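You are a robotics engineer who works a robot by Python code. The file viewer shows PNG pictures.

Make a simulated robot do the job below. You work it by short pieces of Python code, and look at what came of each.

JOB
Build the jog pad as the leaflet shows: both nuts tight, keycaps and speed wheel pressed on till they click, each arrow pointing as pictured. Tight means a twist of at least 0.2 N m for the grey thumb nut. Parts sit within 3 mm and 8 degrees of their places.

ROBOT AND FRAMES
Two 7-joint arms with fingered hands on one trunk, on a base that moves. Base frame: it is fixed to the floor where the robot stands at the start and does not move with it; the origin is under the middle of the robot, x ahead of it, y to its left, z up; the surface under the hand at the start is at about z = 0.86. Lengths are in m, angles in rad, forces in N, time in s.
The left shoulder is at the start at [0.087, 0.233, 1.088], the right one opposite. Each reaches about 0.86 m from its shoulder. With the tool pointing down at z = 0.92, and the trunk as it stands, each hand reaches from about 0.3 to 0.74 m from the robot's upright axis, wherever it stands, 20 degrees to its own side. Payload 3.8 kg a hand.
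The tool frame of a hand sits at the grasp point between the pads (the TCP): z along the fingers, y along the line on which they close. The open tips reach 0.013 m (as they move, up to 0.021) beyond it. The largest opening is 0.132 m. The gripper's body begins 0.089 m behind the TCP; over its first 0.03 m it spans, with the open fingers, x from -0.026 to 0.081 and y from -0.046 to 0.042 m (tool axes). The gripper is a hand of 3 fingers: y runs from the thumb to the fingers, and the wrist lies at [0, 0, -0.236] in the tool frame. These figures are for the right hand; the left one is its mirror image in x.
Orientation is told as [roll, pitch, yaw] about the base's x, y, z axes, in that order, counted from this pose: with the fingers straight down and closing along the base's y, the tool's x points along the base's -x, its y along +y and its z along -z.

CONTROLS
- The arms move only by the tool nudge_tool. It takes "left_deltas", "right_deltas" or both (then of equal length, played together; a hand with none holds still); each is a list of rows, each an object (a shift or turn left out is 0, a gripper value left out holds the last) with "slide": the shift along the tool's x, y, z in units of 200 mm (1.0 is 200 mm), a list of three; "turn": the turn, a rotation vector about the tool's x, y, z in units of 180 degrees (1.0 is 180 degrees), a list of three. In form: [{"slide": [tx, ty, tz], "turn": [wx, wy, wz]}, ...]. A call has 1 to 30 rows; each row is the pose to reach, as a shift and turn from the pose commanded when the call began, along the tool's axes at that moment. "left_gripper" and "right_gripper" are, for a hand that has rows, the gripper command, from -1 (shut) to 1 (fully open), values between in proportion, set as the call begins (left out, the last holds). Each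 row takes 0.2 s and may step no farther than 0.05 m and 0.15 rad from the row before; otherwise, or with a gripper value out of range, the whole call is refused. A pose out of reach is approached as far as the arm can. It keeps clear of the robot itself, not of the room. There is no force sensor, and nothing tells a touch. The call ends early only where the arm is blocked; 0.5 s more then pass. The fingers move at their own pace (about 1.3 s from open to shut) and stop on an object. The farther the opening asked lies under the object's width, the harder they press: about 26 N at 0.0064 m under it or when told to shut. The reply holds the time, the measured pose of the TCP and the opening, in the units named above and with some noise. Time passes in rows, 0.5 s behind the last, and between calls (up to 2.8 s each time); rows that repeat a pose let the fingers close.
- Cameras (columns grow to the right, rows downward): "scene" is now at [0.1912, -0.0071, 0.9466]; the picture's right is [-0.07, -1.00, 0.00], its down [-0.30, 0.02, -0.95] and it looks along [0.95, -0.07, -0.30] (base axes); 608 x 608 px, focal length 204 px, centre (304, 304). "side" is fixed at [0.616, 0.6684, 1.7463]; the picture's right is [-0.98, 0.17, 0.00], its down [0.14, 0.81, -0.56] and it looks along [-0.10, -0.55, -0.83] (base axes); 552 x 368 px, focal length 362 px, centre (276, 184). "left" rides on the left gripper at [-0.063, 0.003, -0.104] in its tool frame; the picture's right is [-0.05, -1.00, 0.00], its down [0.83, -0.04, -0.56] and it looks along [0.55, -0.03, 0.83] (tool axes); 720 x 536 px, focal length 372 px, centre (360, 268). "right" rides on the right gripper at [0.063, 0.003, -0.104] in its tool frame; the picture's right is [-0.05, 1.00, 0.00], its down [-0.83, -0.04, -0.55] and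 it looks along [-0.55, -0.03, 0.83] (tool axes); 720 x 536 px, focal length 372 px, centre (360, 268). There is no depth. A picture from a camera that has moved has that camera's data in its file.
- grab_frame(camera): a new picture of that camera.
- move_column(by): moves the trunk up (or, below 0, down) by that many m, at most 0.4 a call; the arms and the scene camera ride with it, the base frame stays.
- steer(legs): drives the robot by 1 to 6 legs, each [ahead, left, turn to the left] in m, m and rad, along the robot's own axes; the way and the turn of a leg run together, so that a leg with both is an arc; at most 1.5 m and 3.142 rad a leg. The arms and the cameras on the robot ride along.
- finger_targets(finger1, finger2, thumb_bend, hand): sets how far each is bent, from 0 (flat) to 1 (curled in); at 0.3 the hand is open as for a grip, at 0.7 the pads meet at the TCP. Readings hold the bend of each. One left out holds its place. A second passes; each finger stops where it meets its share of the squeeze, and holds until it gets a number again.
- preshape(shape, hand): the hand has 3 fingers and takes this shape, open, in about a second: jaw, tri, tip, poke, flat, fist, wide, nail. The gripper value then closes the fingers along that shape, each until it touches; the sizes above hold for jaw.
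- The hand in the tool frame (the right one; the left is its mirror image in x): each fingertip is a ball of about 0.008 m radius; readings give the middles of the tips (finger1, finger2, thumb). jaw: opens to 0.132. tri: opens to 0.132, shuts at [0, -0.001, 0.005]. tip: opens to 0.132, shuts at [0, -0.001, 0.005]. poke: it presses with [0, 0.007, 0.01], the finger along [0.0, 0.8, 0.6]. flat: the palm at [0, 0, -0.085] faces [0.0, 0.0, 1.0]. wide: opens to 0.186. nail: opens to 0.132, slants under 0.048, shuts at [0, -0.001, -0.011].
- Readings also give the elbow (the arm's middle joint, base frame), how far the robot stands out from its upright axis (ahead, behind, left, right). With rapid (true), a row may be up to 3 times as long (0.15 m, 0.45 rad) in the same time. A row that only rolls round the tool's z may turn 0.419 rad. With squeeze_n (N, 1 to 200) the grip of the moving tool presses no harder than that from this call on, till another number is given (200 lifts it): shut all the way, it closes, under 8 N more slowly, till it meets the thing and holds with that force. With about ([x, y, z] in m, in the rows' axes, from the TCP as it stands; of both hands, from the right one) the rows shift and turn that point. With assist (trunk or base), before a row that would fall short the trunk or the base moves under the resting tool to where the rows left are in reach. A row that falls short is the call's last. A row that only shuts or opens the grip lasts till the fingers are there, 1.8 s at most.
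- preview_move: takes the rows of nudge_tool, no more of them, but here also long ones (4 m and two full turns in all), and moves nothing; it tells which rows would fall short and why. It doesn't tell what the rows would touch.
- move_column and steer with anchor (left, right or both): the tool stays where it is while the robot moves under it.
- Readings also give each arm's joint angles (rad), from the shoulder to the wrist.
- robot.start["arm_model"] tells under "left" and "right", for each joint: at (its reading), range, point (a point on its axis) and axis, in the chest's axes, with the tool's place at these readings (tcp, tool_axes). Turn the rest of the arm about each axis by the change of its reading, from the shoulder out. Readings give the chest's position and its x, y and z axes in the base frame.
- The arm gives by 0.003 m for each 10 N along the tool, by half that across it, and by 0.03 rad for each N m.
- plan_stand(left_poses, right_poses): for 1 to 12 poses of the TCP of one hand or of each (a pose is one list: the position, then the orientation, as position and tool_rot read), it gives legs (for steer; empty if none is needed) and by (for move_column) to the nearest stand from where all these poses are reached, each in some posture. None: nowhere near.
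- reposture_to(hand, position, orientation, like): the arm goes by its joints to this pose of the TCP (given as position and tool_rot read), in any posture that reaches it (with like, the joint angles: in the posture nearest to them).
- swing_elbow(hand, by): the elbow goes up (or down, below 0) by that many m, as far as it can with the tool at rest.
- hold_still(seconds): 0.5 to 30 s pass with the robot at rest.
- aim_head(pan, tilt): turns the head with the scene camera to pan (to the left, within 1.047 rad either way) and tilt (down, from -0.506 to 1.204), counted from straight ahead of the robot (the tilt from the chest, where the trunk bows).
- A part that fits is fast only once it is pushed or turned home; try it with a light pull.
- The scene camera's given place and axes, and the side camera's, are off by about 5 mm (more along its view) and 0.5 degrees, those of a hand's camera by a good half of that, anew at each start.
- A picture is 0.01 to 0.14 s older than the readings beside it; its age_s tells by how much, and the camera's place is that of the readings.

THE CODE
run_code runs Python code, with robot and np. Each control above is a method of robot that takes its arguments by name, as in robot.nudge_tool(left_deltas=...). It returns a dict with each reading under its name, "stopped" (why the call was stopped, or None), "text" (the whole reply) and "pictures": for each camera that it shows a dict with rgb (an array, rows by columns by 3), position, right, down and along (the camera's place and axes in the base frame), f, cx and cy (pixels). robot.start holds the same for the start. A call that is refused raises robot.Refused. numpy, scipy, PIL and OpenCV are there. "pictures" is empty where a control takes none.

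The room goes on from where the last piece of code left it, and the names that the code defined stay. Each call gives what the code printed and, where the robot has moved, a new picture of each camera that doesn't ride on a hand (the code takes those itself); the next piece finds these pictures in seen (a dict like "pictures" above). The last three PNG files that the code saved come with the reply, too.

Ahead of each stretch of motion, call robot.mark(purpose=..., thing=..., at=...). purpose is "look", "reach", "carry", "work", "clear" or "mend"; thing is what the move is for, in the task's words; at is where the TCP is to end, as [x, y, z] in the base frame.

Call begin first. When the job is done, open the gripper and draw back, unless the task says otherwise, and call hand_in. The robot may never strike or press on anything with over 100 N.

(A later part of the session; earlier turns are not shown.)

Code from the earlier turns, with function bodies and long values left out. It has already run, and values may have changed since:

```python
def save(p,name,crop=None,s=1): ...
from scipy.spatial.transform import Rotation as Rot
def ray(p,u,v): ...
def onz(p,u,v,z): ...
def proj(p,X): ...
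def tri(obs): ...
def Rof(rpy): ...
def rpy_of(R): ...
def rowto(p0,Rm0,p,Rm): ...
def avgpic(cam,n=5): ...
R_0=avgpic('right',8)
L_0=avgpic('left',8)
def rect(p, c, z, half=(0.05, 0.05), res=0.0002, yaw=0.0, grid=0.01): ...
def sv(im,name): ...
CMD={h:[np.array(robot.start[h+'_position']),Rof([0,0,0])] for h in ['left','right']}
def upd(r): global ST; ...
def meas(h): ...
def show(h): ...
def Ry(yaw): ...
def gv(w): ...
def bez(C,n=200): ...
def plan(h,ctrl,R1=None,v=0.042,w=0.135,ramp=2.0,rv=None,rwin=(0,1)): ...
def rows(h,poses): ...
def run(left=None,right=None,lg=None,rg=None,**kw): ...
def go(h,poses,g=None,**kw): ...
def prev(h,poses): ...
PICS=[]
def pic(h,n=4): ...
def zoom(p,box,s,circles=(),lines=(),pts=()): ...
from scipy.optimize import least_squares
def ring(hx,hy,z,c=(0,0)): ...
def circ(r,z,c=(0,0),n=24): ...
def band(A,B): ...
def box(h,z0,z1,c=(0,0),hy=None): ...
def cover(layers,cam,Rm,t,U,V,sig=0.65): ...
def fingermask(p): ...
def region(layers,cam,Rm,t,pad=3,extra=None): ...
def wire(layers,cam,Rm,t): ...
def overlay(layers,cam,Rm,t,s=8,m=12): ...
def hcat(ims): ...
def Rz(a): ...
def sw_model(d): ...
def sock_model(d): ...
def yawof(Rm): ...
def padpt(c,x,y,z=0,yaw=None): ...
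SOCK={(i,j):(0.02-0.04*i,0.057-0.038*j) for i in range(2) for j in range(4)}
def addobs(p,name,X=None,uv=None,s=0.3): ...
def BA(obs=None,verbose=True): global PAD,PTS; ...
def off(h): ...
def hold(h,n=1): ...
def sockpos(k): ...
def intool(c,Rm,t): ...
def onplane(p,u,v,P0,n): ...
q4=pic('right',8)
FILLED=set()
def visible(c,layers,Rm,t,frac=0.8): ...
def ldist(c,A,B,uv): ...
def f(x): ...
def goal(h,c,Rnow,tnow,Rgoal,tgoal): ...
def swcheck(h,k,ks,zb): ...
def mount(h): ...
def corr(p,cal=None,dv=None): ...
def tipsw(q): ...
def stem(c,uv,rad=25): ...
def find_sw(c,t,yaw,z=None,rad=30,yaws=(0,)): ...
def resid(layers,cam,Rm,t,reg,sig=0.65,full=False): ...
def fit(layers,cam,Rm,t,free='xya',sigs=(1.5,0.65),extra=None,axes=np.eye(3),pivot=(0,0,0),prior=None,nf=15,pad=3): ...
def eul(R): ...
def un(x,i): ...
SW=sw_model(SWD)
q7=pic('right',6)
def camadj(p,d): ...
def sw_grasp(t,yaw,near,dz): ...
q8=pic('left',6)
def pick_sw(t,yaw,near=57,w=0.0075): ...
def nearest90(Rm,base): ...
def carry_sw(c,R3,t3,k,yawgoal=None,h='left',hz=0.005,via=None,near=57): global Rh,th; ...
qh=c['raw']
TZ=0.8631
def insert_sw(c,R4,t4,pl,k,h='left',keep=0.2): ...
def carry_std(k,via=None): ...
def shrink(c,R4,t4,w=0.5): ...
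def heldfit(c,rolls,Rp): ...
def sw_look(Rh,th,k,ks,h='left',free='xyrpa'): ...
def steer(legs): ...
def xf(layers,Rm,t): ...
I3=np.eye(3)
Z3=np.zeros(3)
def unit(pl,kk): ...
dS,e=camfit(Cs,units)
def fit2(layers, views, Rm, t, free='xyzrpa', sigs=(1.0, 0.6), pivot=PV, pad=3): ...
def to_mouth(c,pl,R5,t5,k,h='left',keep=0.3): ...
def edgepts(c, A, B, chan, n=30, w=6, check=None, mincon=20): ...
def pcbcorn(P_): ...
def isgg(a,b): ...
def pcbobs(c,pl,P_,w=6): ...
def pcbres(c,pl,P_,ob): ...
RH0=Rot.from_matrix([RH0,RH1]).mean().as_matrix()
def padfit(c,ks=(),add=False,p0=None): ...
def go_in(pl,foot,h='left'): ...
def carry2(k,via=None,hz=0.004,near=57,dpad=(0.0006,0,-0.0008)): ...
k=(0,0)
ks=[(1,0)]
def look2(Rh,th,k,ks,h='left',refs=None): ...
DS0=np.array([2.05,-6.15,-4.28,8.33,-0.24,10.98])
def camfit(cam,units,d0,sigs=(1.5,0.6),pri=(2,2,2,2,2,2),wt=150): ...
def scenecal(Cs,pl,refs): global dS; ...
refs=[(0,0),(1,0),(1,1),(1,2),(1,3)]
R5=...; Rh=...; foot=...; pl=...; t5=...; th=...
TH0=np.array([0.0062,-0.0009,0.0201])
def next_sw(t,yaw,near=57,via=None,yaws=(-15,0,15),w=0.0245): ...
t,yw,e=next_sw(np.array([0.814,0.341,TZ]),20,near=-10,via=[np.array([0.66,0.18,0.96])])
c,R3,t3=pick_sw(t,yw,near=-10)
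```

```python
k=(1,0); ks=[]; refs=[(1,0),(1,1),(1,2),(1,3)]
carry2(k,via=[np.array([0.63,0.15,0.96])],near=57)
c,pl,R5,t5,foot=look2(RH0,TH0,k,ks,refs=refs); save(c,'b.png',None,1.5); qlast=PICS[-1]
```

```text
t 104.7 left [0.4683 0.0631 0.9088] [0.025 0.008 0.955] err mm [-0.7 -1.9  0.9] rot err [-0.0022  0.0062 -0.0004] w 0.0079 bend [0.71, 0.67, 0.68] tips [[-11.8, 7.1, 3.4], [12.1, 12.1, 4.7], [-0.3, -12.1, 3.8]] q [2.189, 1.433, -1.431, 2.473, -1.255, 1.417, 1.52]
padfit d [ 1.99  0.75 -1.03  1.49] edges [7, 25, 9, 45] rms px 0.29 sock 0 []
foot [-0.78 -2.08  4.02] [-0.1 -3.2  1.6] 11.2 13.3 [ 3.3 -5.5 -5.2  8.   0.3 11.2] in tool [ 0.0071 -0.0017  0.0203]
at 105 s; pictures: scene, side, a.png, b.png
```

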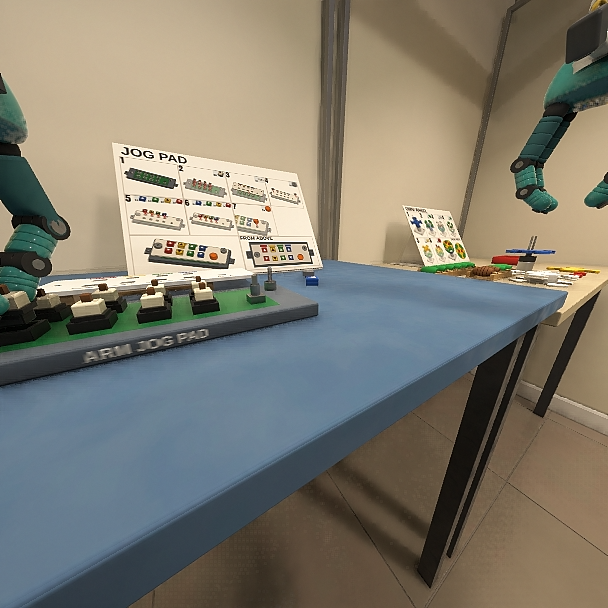

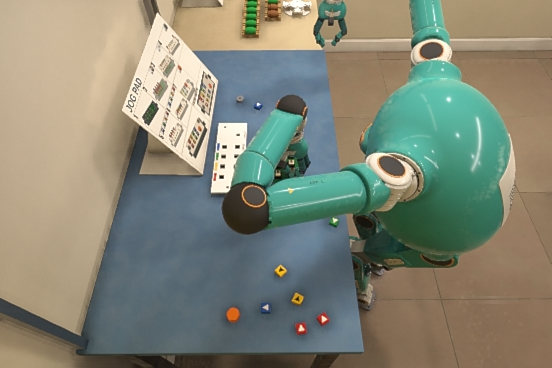

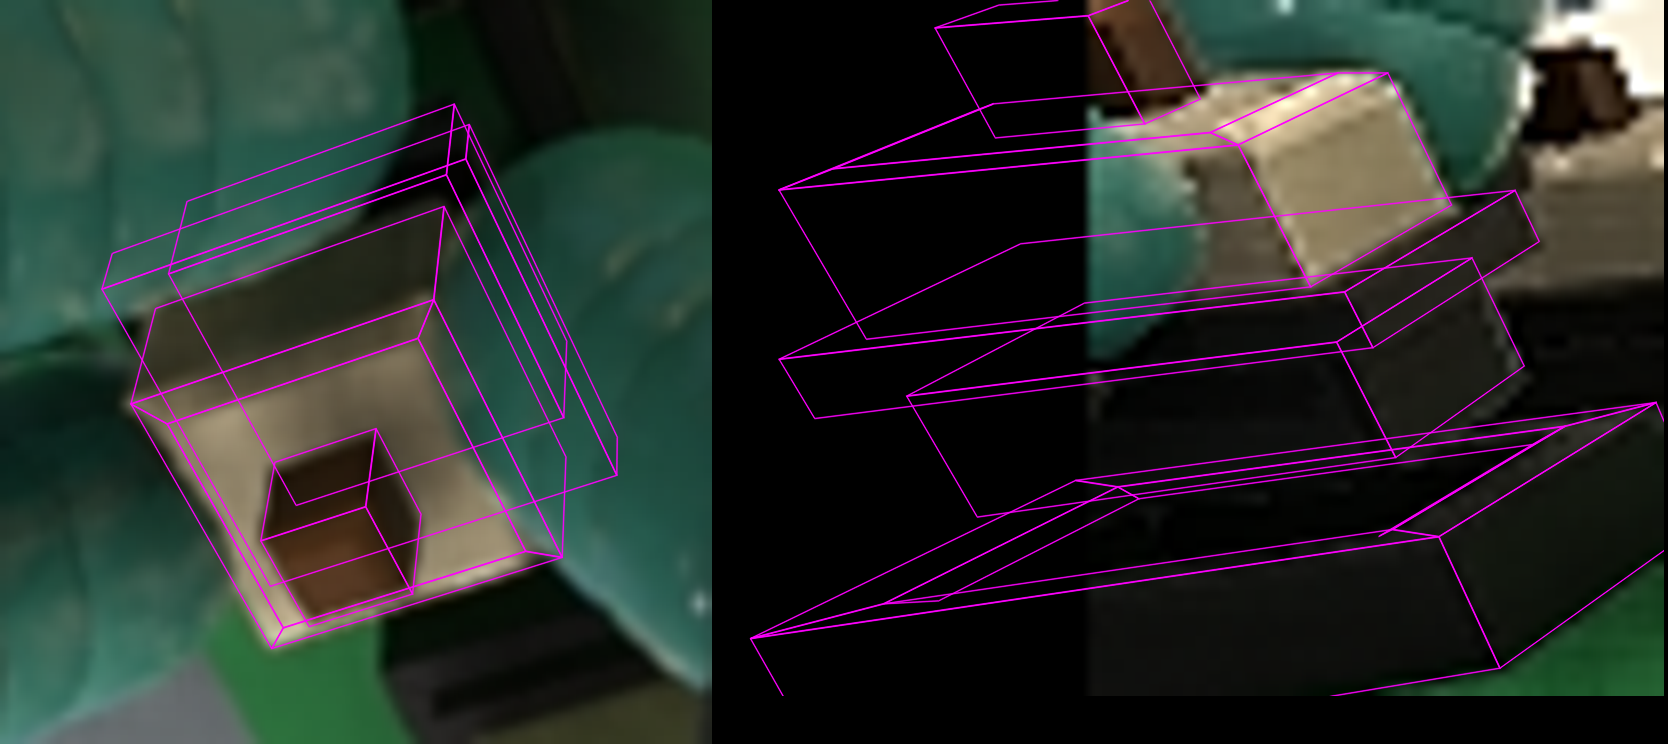

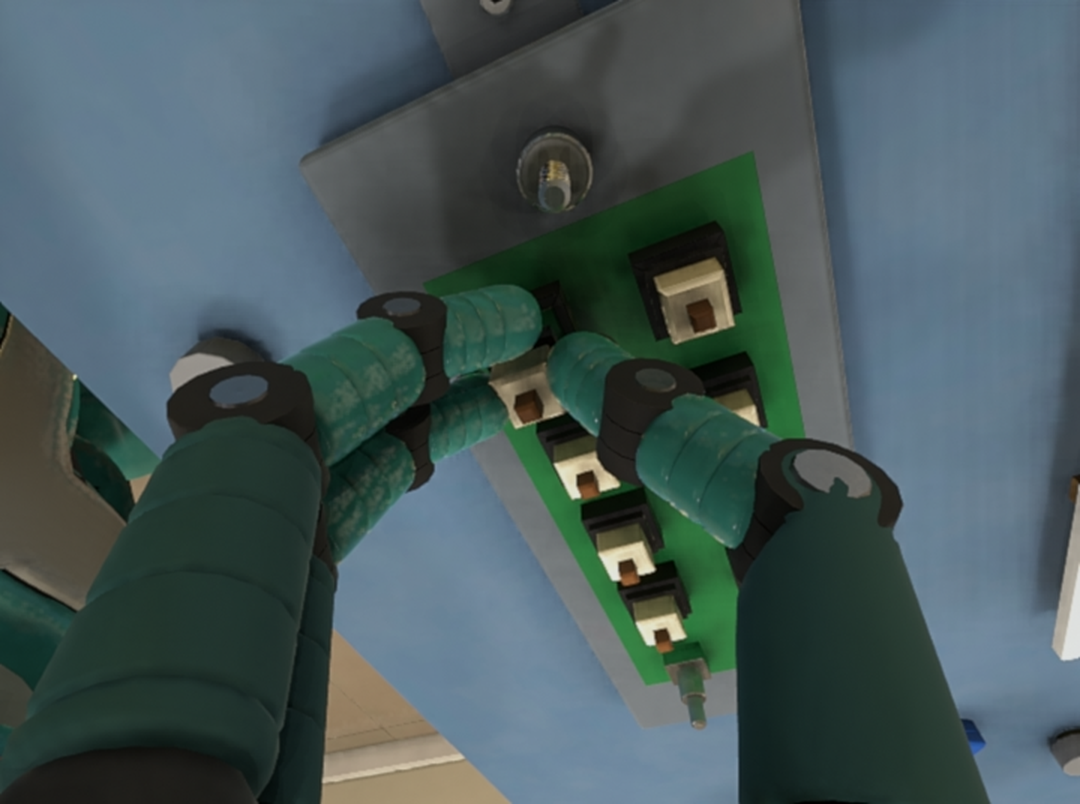

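```python
Rh,th=intool(c,R5,t5); to_mouth(c,pl,R5,t5,k,keep=0.6)
c,pl,R5,t5,foot=look2(Rh,th,k,ks,refs=refs)
if np.abs(foot[:2]).max()<0.0008:
    Rh,th=intool(c,R5,t5); go_in(pl,foot); c,pl,R5,t5,foot=look2(Rh,th,k,ks,refs=refs)
```

```text
padfit d [ 0.01  0.5  -1.72 -1.05] edges [7, 24, 7, 46] rms px 0.32 sock 0 []
foot [1.58 1.01 1.87] [ 1.4  2.4 -1. ] 11.4 13.5 [ 1.8 -5.6 -5.9  8.2  0.5 11.1] in tool [ 0.0067 -0.0014  0.0204]
at 105 s; pictures: scene, side, a.png
```

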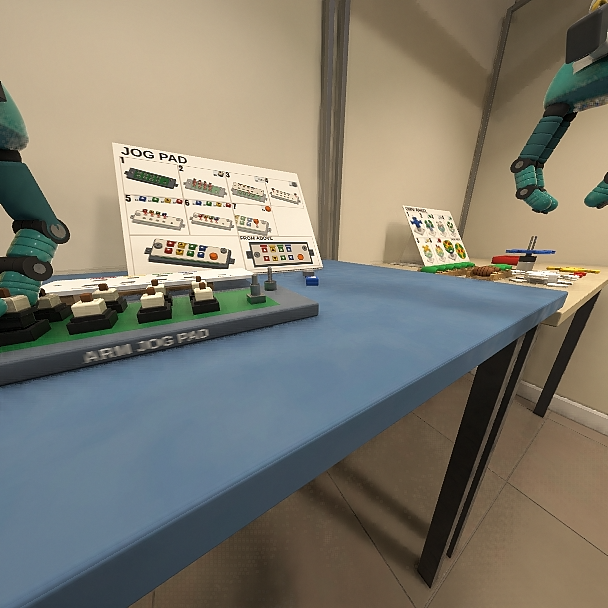

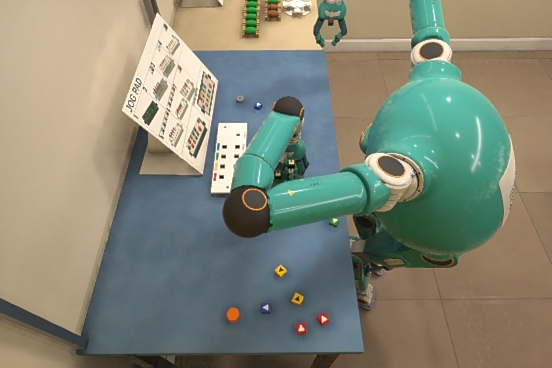

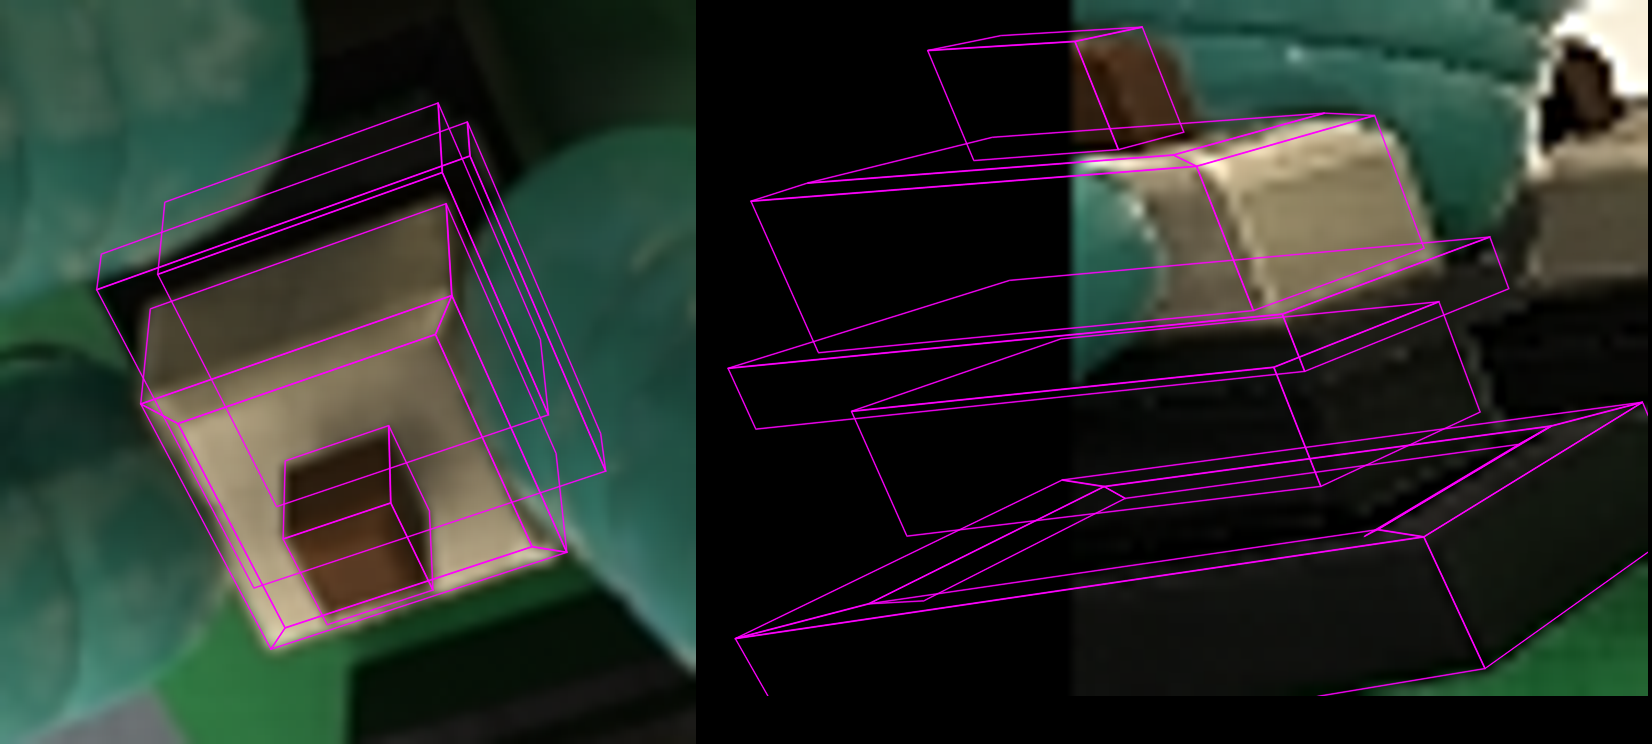

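```python
Rh,th=intool(c,R5,t5)
c,pl,R5,t5,foot=look2(Rh,th+[0.0003,0,0.0006],k,ks,refs=refs)
for kk in [(0,0),(1,1)]:
    _,t_,e_=fit(unit(pl,kk),c,I3,Z3,'xy',sigs=(0.9,0.65)); print(kk,Rz(pl[3]).T@t_*1e3,e_)
```

```text
padfit d [ 0.01  0.51 -1.72 -0.99] edges [7, 24, 6, 46] rms px 0.32 sock 0 []
foot [1.3  0.58 1.27] [ 1.3  2.7 -1.2] 11.1 13.4 [ 1.8 -5.5 -5.9  8.2  0.5 11.1] in tool [ 0.0072 -0.0013  0.021 ]
(0, 0) [-0.1001 -0.5988  0.    ] 10.23079758849959
(1, 1) [-0.266  -0.6065  0.    ] 10.697634870049288
at 105 s; pictures: a.png
```

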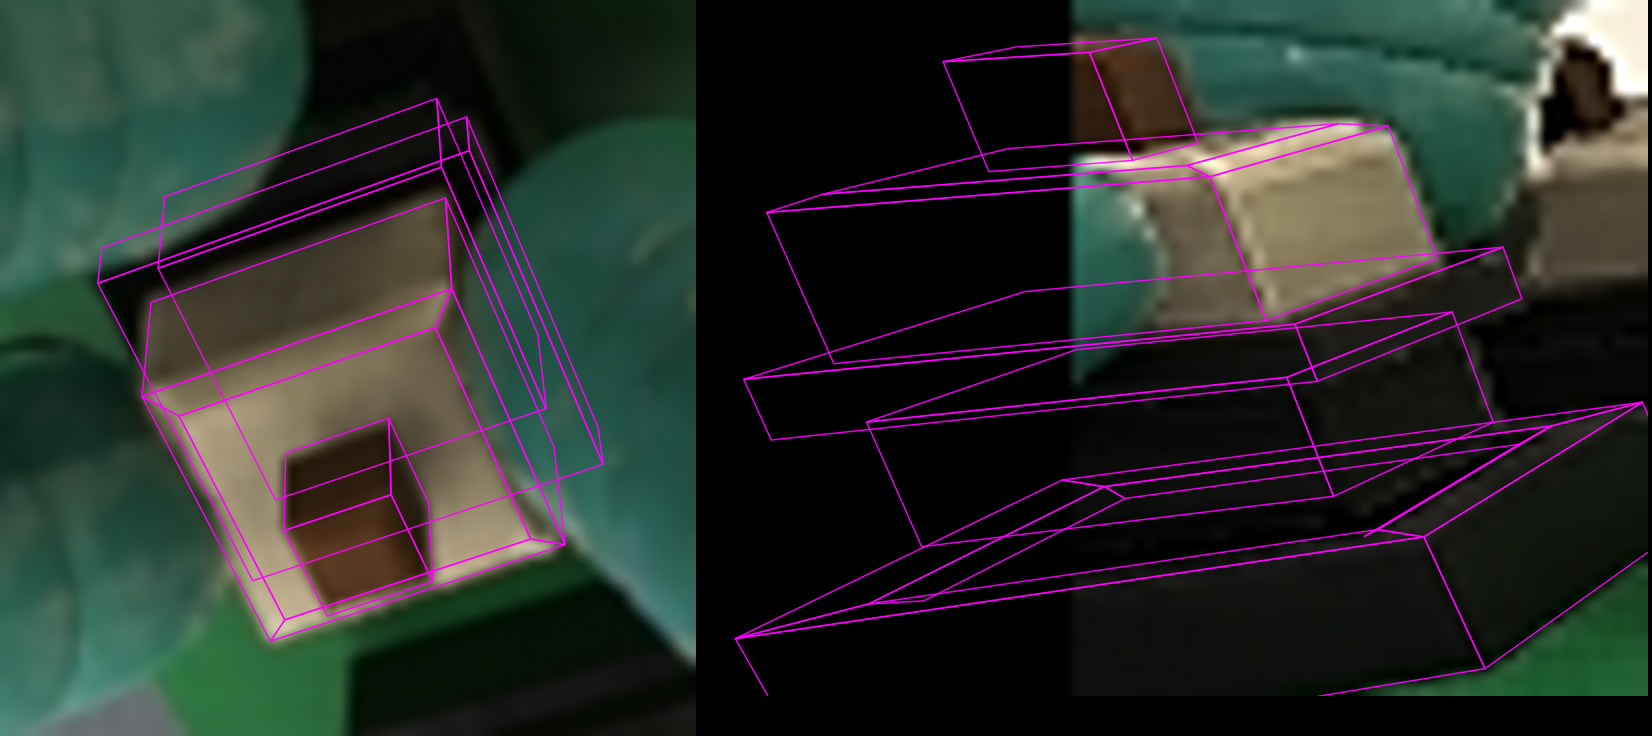

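```python
Rh,th=intool(c,R5,t5); p0,Rg=CMD['left']; dl=-Rz(pl[3])@np.r_[0.00125,0.00055,0]
go('left',[(p0+dl+[0,0,dz],Rg) for dz in [0,-0.0007,-0.002,-0.004,-0.0065]]); show('left')
c,pl,R5,t5,foot=look2(Rh,th,k,ks,refs=refs)
```

```text
t 106.9 left [0.4701 0.0658 0.8986] [0.042 0.014 0.947] err mm [ 0.8 -0.7 -0.1] rot err [-0.0011  0.0016  0.0025] w 0.0081 bend [0.69, 0.67, 0.67] tips [[-11.4, 10.0, 3.9], [12.1, 12.1, 4.7], [0.1, -12.9, 4.3]] q [2.159, 1.44, -1.44, 2.47, -1.269, 1.403, 1.492]
padfit d [ 0.7   0.24 -1.    0.42] edges [5, 22, 8, 47] rms px 0.27 sock 0 []
foot [-0.12  0.21 -5.53] [ 0.5  0.8 -0.5] 10.1 13.6 [ 2.4 -5.9 -5.2  8.1  0.3 11.1] in tool [ 0.007  -0.0017  0.0206]
at 107 s; pictures: scene, side, a.png
```

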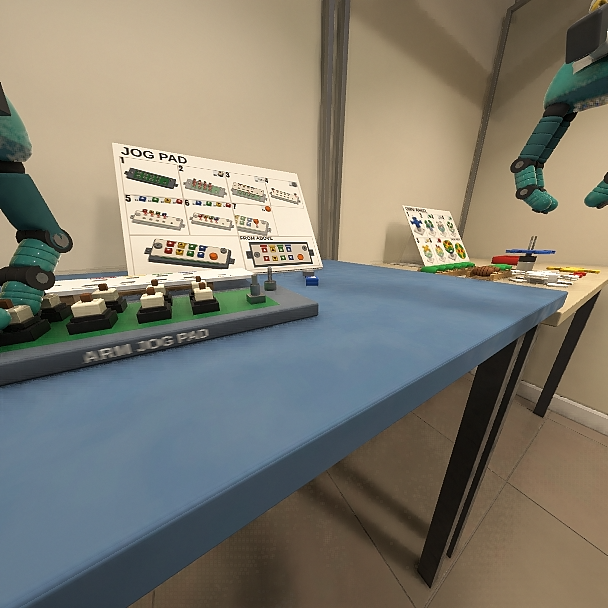

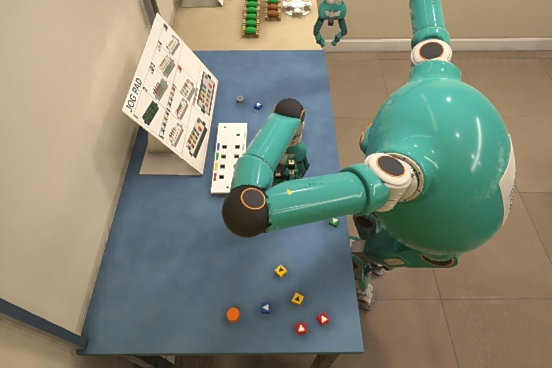

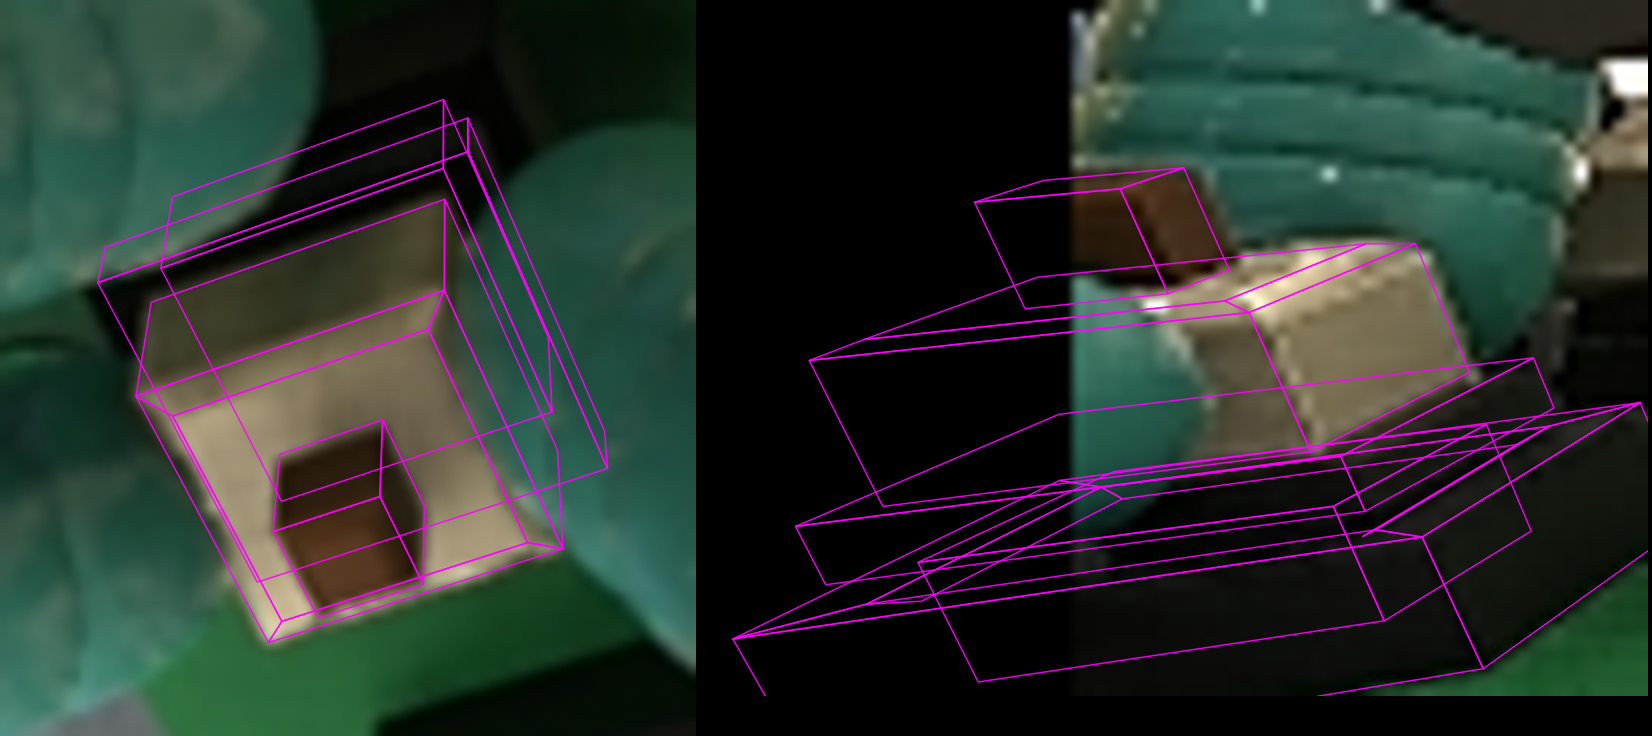

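```python
FILLED.add(k)
def cyl(r,z0,z1,c=(0,0),n=12,top=True,r1=None):
    r1=r if r1 is None else r1
    return band(circ(r,z0,c,n),circ(r1,z1,c,n))+([circ(r1,z1,c,n)] if top else [])
def stud_model(d):
    x,y,R1,z1,r,z2=np.array(d)*1e-3
    return [cyl(R1,-0.0082,z1,(x,y),16),cyl(r,z1,z2,(x,y),10)]
def enc_model(d):
    x,y,hb,zb,R1,z1,r,z2=np.array(d)*1e-3
    return [box(hb,-0.0081,zb,(x,y)),cyl(R1,zb,z1,(x,y),12),cyl(r,z1,z2,(x,y),10)]
F0=set(FILLED); VW={}
q01=[p_ for p_ in PICS if p_['hand']=='left' and abs(p_['cmd'][0][0]-0.5)<0.004 and abs(p_['cmd'][0][1]-0.019)<0.003 and p_['cmd'][0][2]>0.906][0]
for nm,p_ in [('R0',R_0),('q4',q4),('q7',q7),('qh',qh),('q01',q01),('ql',qlast),('L0',L_0),('q8',q8)]:
    cc=corr(p_); VW[nm]=(cc,padfit(cc))
def fitdims(model,d,names,wt=10,sigs=(1.2,0.65)):
    d=np.array(d,float); V=[(VW[n][0],Rz(VW[n][1][3]),VW[n][1][:3]) for n in names]
    for sig in sigs:
        regs=[region(model(d),*v) for v in V]
        s=least_squares(lambda x:np.concatenate([resid(model(d+x),*v,r,sig) for v,r in zip(V,regs)]+[x*wt]),np.zeros(len(d)),max_nfev=12,loss='soft_l1',f_scale=15); d=d+s.x
    print(d.round(2),np.sqrt(np.mean(s.fun**2))); return d,[overlay(model(d),*v,s=5,m=6) for v in V]
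dR,i1=fitdims(stud_model,[22,-139,8,3,2.5,23],['R0','q4','q7','qh'])
dL,i2=fitdims(stud_model,[0,94,8,3,2.5,23],['q01','ql','L0','q8'])
dE,i3=fitdims(enc_model,[-21,-105,8,0,4.5,12,3,23],['R0','q4','q7','qh'])
sv(hcat(i1),'a.png');sv(hcat(i2),'b.png');sv(hcat(i3),'c.png')
```

```text
padfit d [ 0.36 -0.17 -0.03 -0.44] edges [30, 55, 4, 60] rms px 0.09 sock 0 []
padfit d [-0.16 -0.01  0.4   1.33] edges [28, 15, 15, 41] rms px 0.13 sock 0 []
padfit d [ 0.37  0.72  0.27 -0.5 ] edges [23, 22, 0, 21] rms px 0.11 sock 0 []
padfit d [-0.05  0.    0.    1.29] edges [23, 22, 6, 32] rms px 0.14 sock 0 []
padfit d [ 0.26  0.15 -0.84 -2.84] edges [24, 34, 30, 28] rms px 0.19 sock 0 []
padfit d [ 1.99  0.75 -1.03  1.49] edges [7, 25, 9, 45] rms px 0.29 sock 0 []
padfit d [ 0.14 -0.6  -0.95  0.77] edges [0, 29, 27, 54] rms px 0.13 sock 0 []
padfit d [-0.87 -0.53  0.42 -3.08] edges [0, 0, 16, 38] rms px 0.44 sock 0 []
[  24.14 -140.34    8.17    2.19    2.98   20.08] 8.601469023312514
[-0.28 94.03  8.3   2.01  2.91 21.95] 10.084523917690959
[ -19.91 -106.17    8.07   -0.55    5.16   10.68    3.     20.55] 7.896309234233018
at 107 s; pictures: a.png, b.png, c.png
```

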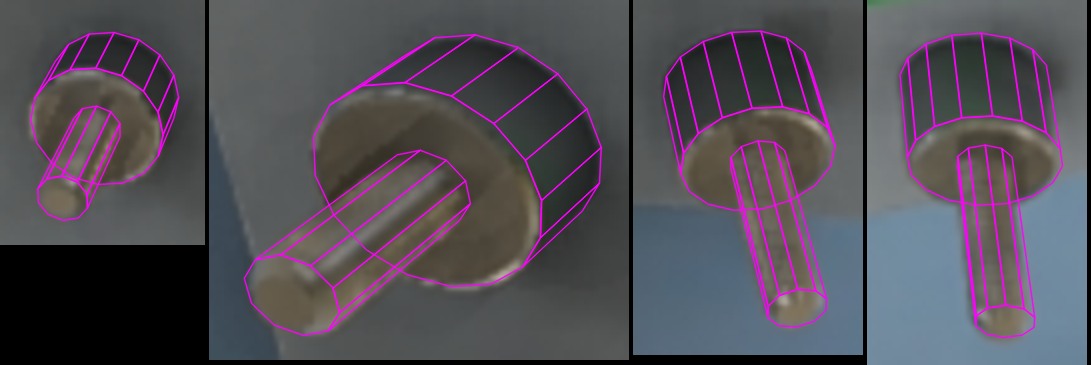

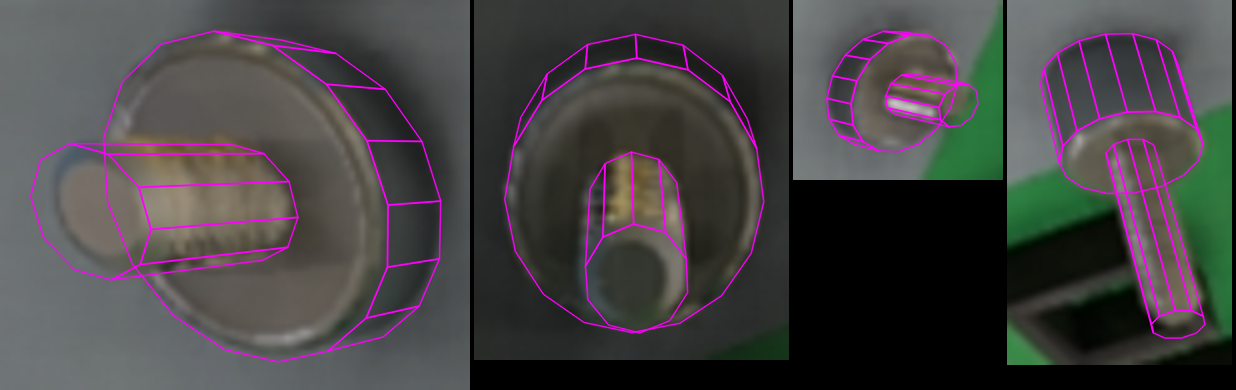

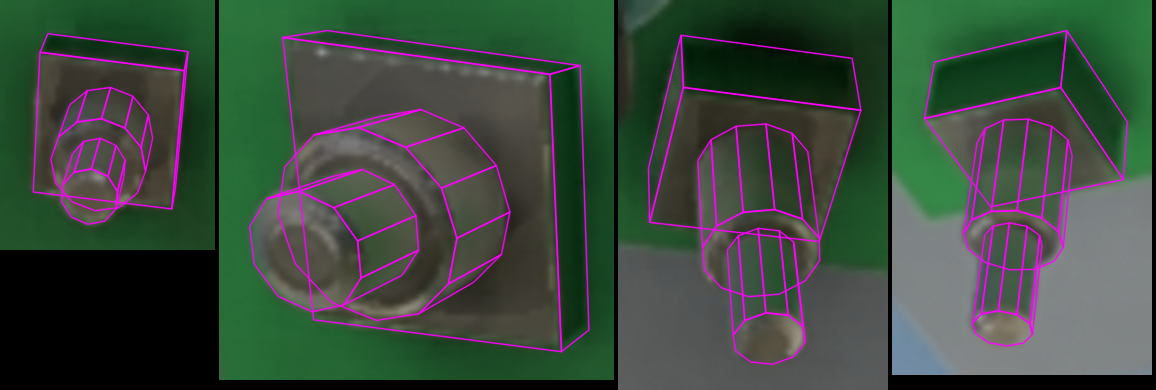

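```python
HOLES={kk:(*SOCK[kk],0.0075) for kk in SOCK}; HOLES.update({'L':(0,0.094,0.0036),'R':(0.024,-0.140,0.0036),'E':(-0.020,-0.106,0.0055)})
PT=0.005
def hole_model(x,y,h,T=None,m=0.0035):
    T=PT if T is None else T; c_=(x,y)
    return [[F[::-1] for F in band(ring(h,h,-T,c_),ring(h,h,0,c_))]+[ring(h,h,-T,c_)],band(ring(h+m,h+m,0,c_),ring(h,h,0,c_))]
def hole_resid(L,cam,Rm,t,reg,sig):
    U,V,I=reg; A=cover(L,cam,Rm,t,U,V,sig); out=A[0]+A[6:].sum(0)
    un=(U-U.mean())/U.std();vn=(V-V.mean())/V.std()
    A=np.vstack([out,A[1:6],A[5]*un,A[5]*vn,out*un,out*vn]); c_=np.linalg.solve(A@A.T+0.1*np.eye(len(A)),A@(I-I.mean(0)))
    return (A.T@c_+I.mean(0)-I).ravel()
def hole_ok(cam,Rm,t,kk):
    x,y,h=HOLES[kk]; return visible(cam,[[ring(h+.002,h+.002,0,(x,y))]],Rm,t,0.97)
def platefit(cams,Rm,t,free='xyza',sigs=(2.0,0.9,0.65),keys=None,pivot=(0,-0.023,0),verbose=True):
    idx=['xyzrpa'.index(c_) for c_ in free]; t=np.array(t,float); pv=np.array(pivot)
    def ap(dx):
        v=np.zeros(6);v[idx]=dx; Rn=Rot.from_rotvec(v[3:]*0.01).as_matrix()@Rm
        return Rn,t+v[:3]*1e-3+Rm@pv-Rn@pv
    for sig in sigs:
        it=[(cam,hole_model(*HOLES[kk]),kk) for cam in cams for kk in (keys or HOLES) if hole_ok(cam,Rm,t,kk)]
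        regs=[region([[ring(HOLES[kk][2],HOLES[kk][2],0,HOLES[kk][:2])]],cam,Rm,t,pad=int(2+1.5*sig)) for cam,L,kk in it]
        it=[(a,r) for a,r in zip(it,regs) if len(r[0])>30]
        s=least_squares(lambda dx:np.concatenate([hole_resid(L,cam,*ap(dx),r,sig) for (cam,L,kk),r in it]),np.zeros(len(idx)),max_nfev=12,loss='soft_l1',f_scale=25,xtol=1e-4); Rm,t=ap(s.x)
    if verbose: print('plate',t,eul(Rm),Rot.from_matrix(Rm).as_euler('xyz')[2].round(4),[a[2] for a,_ in it],np.sqrt(np.mean(s.fun**2)).round(1))
    return Rm,t
OUT=np.array([-46,46,-157,110.])
def plate_wire(Rm,t):
    ls=[]
    for x,y,h in HOLES.values():
        W=ring(h,h,0,(x,y))@Rm.T+t; ls+=[(W[i],W[(i+1)%4]) for i in range(4)]
    for z in [0,-PT]:
        W=pcbcorn(np.r_[OUT,z*1e3])@Rm.T+t; ls+=[(W[i]+(W[(i+1)%4]-W[i])*a,W[i]+(W[(i+1)%4]-W[i])*(a+.1)) for i in range(4) for a in np.arange(0,1,.1)]
    return ls
cR0=VW['R0'][0]
t0_=onz(cR0,417,384,0.885)*0+ (onz(cR0,374,367,0.885)+onz(cR0,492,407,0.885))/2; print(t0_)
Rpl,tpl=platefit([cR0],Rz(-0.182),t0_,'xya'); Rpl,tpl=platefit([cR0],Rpl,tpl,'xyza',sigs=(0.65,))
Rpl,tpl=platefit([cR0,VW['q4'][0]],Rpl,tpl,'xyza',sigs=(1.5,0.65))
sv(zoom(cR0,(240,315,590,440),5,lines=plate_wire(Rpl,tpl)),'a.png')
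sv(zoom(VW['q4'][0],(225,350,510,490),6,lines=plate_wire(Rpl,tpl)),'b.png')
```

```text
[ 0.6351 -0.0248  0.885 ]
plate [ 0.6354 -0.0243  0.885 ] [ 0.   0.  -9.8] -0.1714 [(0, 0), (0, 1), (0, 2), (0, 3), (1, 0), (1, 1), (1, 2), (1, 3), 'L', 'R', 'E'] 23.5
plate [ 0.6386 -0.0238  0.8825] [ 0.   0.  -9.9] -0.1724 [(0, 0), (0, 1), (0, 2), (0, 3), (1, 0), (1, 1), (1, 2), (1, 3), 'L', 'R', 'E'] 15.4
plate [ 0.6381 -0.0235  0.8829] [ 0.   0.  -9.7] -0.1699 [(0, 0), (0, 1), (0, 2), (0, 3), (1, 0), (1, 1), (1, 2), (1, 3), 'L', 'R', 'E', (0, 1), (0, 2), (0, 3), (1, 1), (1, 2), (1, 3), 'E'] 18.8
at 107 s; pictures: a.png, b.png
```

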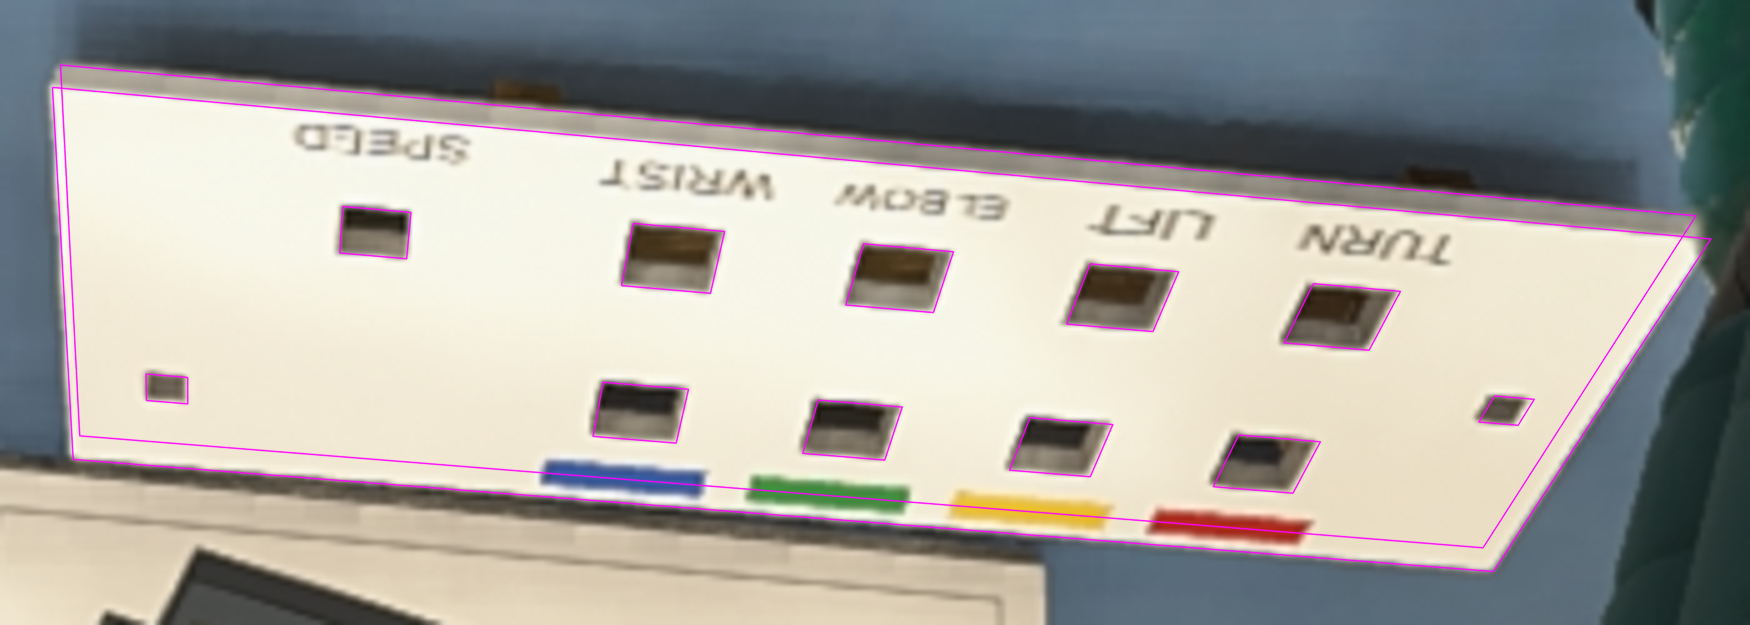

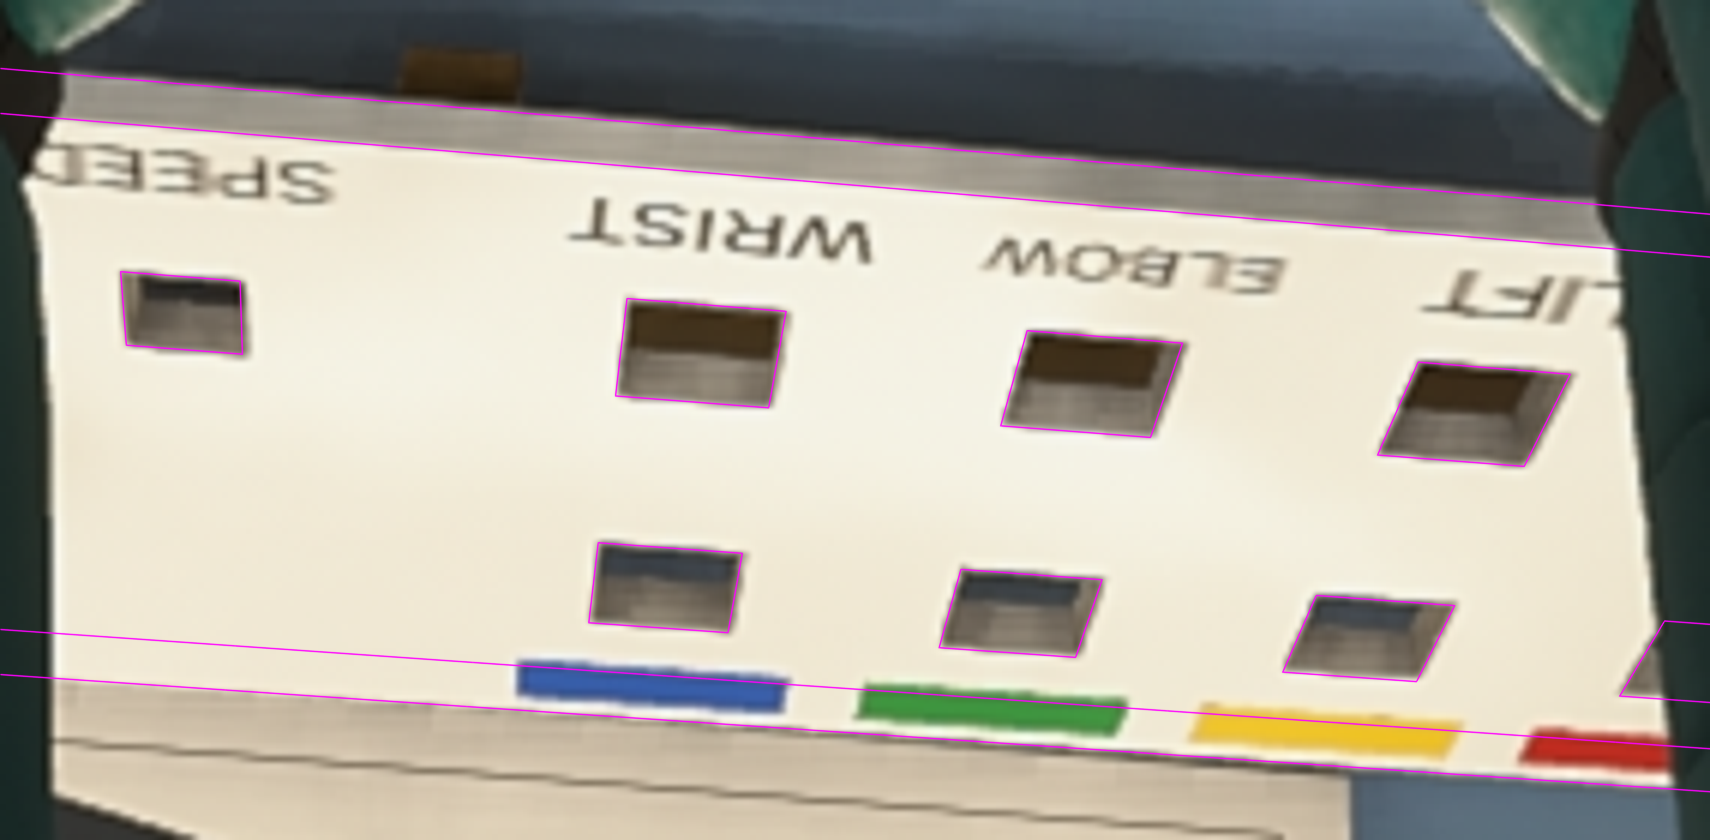

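```python
Rl_=Rpl.T; print('leaflet corners in plate frame',Rl_@(PTS['lf1']-tpl),Rl_@(np.array([0.7255,0,0.8743])-tpl))
p0,Rg=CMD['left']
robot.mark(purpose='clear',thing='switch',at=(p0+[0,0,0.04]).tolist())
go('left',hold('left',2)+[(p0+[0,0,dz],Rg) for dz in [0.006,0.02,0.04]],gv(0.0245))
q=pic('left'); save(q,'c.png')
PC=np.array([0,-0.0235,-0.0025]); Rg=Ry(np.pi/2+Rot.from_matrix(Rpl).as_euler('xyz')[2])
T=tpl+Rpl@PC+[0.0005,0,0.005]
robot.mark(purpose='reach',thing='plate',at=T.tolist())
p0=CMD['left'][0]
lp=plan('left',[p0+[0.03,-0.02,0.03],T+[-0.01,0,0.08],T+[0,0,0.035]],Rg); print(prev('left',lp))
go('left',lp,gv(0.105),squeeze_n=14); show('left')
qp=pic('left',6); c=corr(qp)
Rpl2,tpl2=platefit([c],Rpl,tpl,'xyza')
sv(zoom(c,(0,0,720,536),2,[(t_,0.008) for t_ in tipsw(qp)],plate_wire(Rpl2,tpl2)),'a.png')
```

```text
leaflet corners in plate frame [ 0.0688 -0.3848 -0.0157] [ 0.0821  0.0379 -0.0086]
every row is in reach
left fingertips at the last pose, as now bent (base frame): [[0.618, -0.032, 0.916], [0.614, -0.055, 0.916], [0.656, -0.05, 0.917]]
t 111.0 left [ 0.635  -0.048   0.9212] [0.01  0.003 1.399] err mm [ 0.3 -1.4  0.8] rot err [-0.0013  0.0104 -0.0019] w 0.1038 bend [0.38, 0.38, 0.39] tips [[-12.7, 60.0, 6.0], [12.2, 60.2, 4.9], [-0.9, -61.8, 3.9]] q [2.152, 1.194, -1.492, 1.71, -1.302, 1.513, 1.443]
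plate [ 0.6394 -0.022   0.8818] [ 0.   0.  -9.7] -0.1693 [(0, 1), (0, 2), (0, 3), (1, 1), (1, 2), (1, 3), 'R', 'E'] 12.9
at 111 s; pictures: scene, side, c.png, a.png
```

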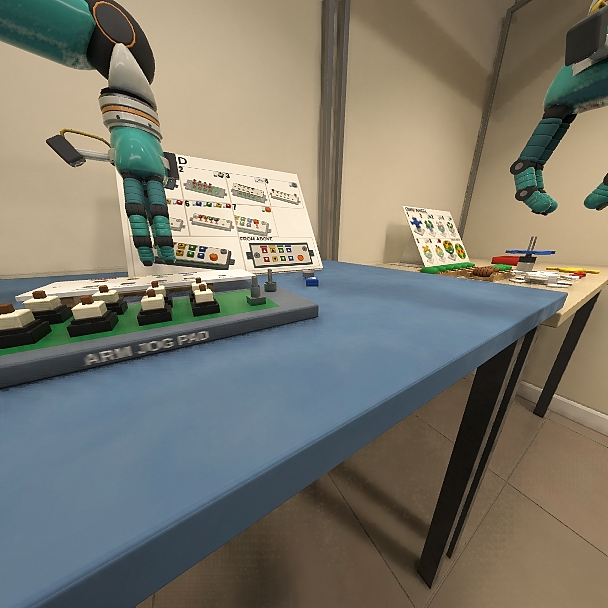

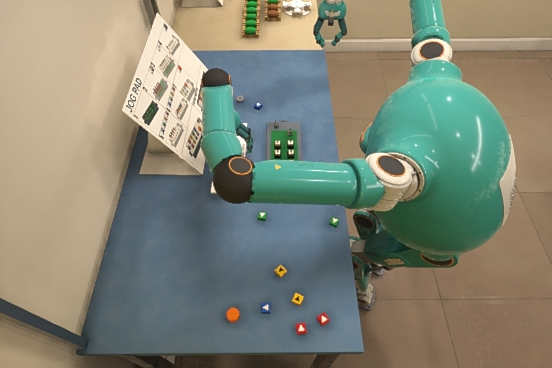

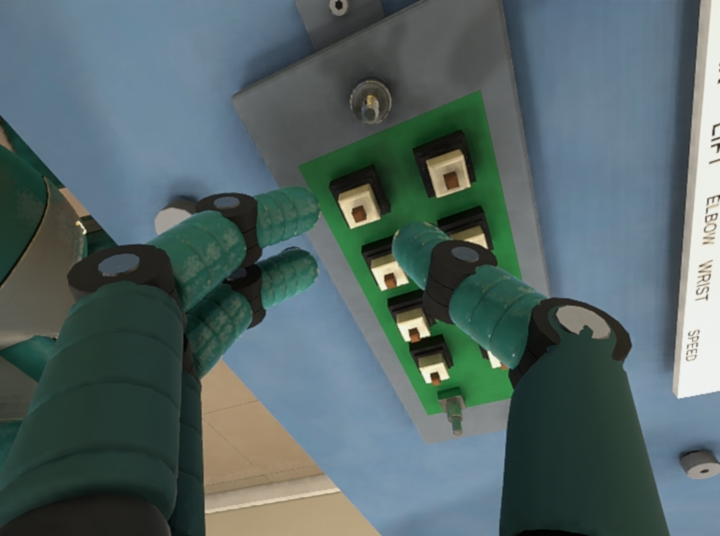

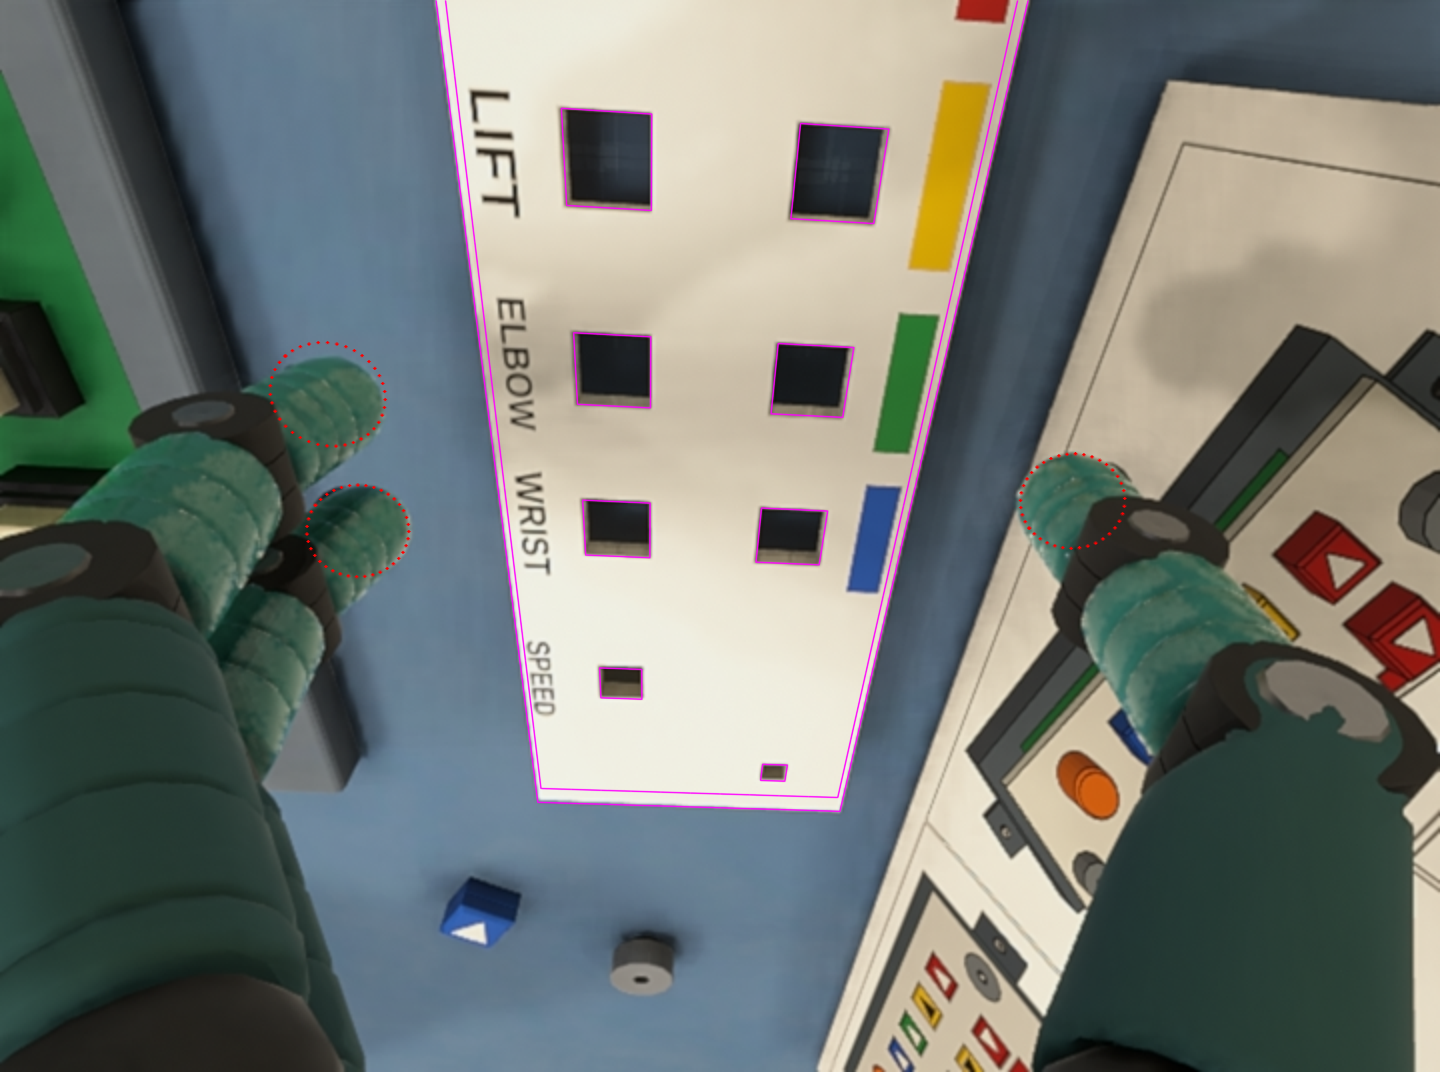

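```python
R6,t6=platefit([c],Rpl2,tpl2,'xyzrpa',sigs=(0.65,))
ypl=Rot.from_matrix(Rpl2).as_euler('xyz')[2]; Rg=Ry(np.pi/2+ypl)
T=tpl2+Rpl2@PC+[0,0,0.0046]-Rg@np.array([0,-0.0007,0])
go('left',plan('left',[T+[0,0,0.018],T],Rg,v=0.015)); show('left')
q=pic('left',4); c=corr(q); R6,t6=platefit([c],Rpl2,tpl2,'xyza',sigs=(1.2,0.65)); print('plate mid in tool',c['R'].T@(t6+R6@PC-c['tcp']))
Cs=avgpic('scene',6); sv(zoom(Cs,(90,220,230,310),10),'b.png')
sv(zoom(c,(100,130,620,400),3,[(t_,0.008) for t_ in tipsw(q)],plate_wire(R6,t6)),'a.png')
```

```text
plate [ 0.6394 -0.022   0.882 ] [ 0.1 -0.5 -9.7] -0.1686 [(0, 1), (0, 2), (0, 3), (1, 1), (1, 2), (1, 3), 'R', 'E'] 12.3
t 112.4 left [ 0.6347 -0.0444  0.8835] [0.007 0.004 1.398] err mm [-0.1  0.7 -0.4] rot err [-0.0028  0.0076 -0.0035] w 0.1038 bend [0.38, 0.38, 0.39] tips [[-12.7, 60.0, 6.0], [12.2, 60.2, 4.9], [-0.9, -61.8, 3.9]] q [2.094, 1.187, -1.532, 1.74, -1.351, 1.431, 1.456]
plate [ 0.6394 -0.0227  0.882 ] [ 0.   0.  -9.6] -0.1674 [(0, 1), (0, 2), (0, 3), (1, 1), (1, 2), (1, 3), 'R', 'E'] 13.7
plate mid in tool [ 0.0007 -0.0008  0.0044]
at 112 s; pictures: scene, side, b.png, a.png
```

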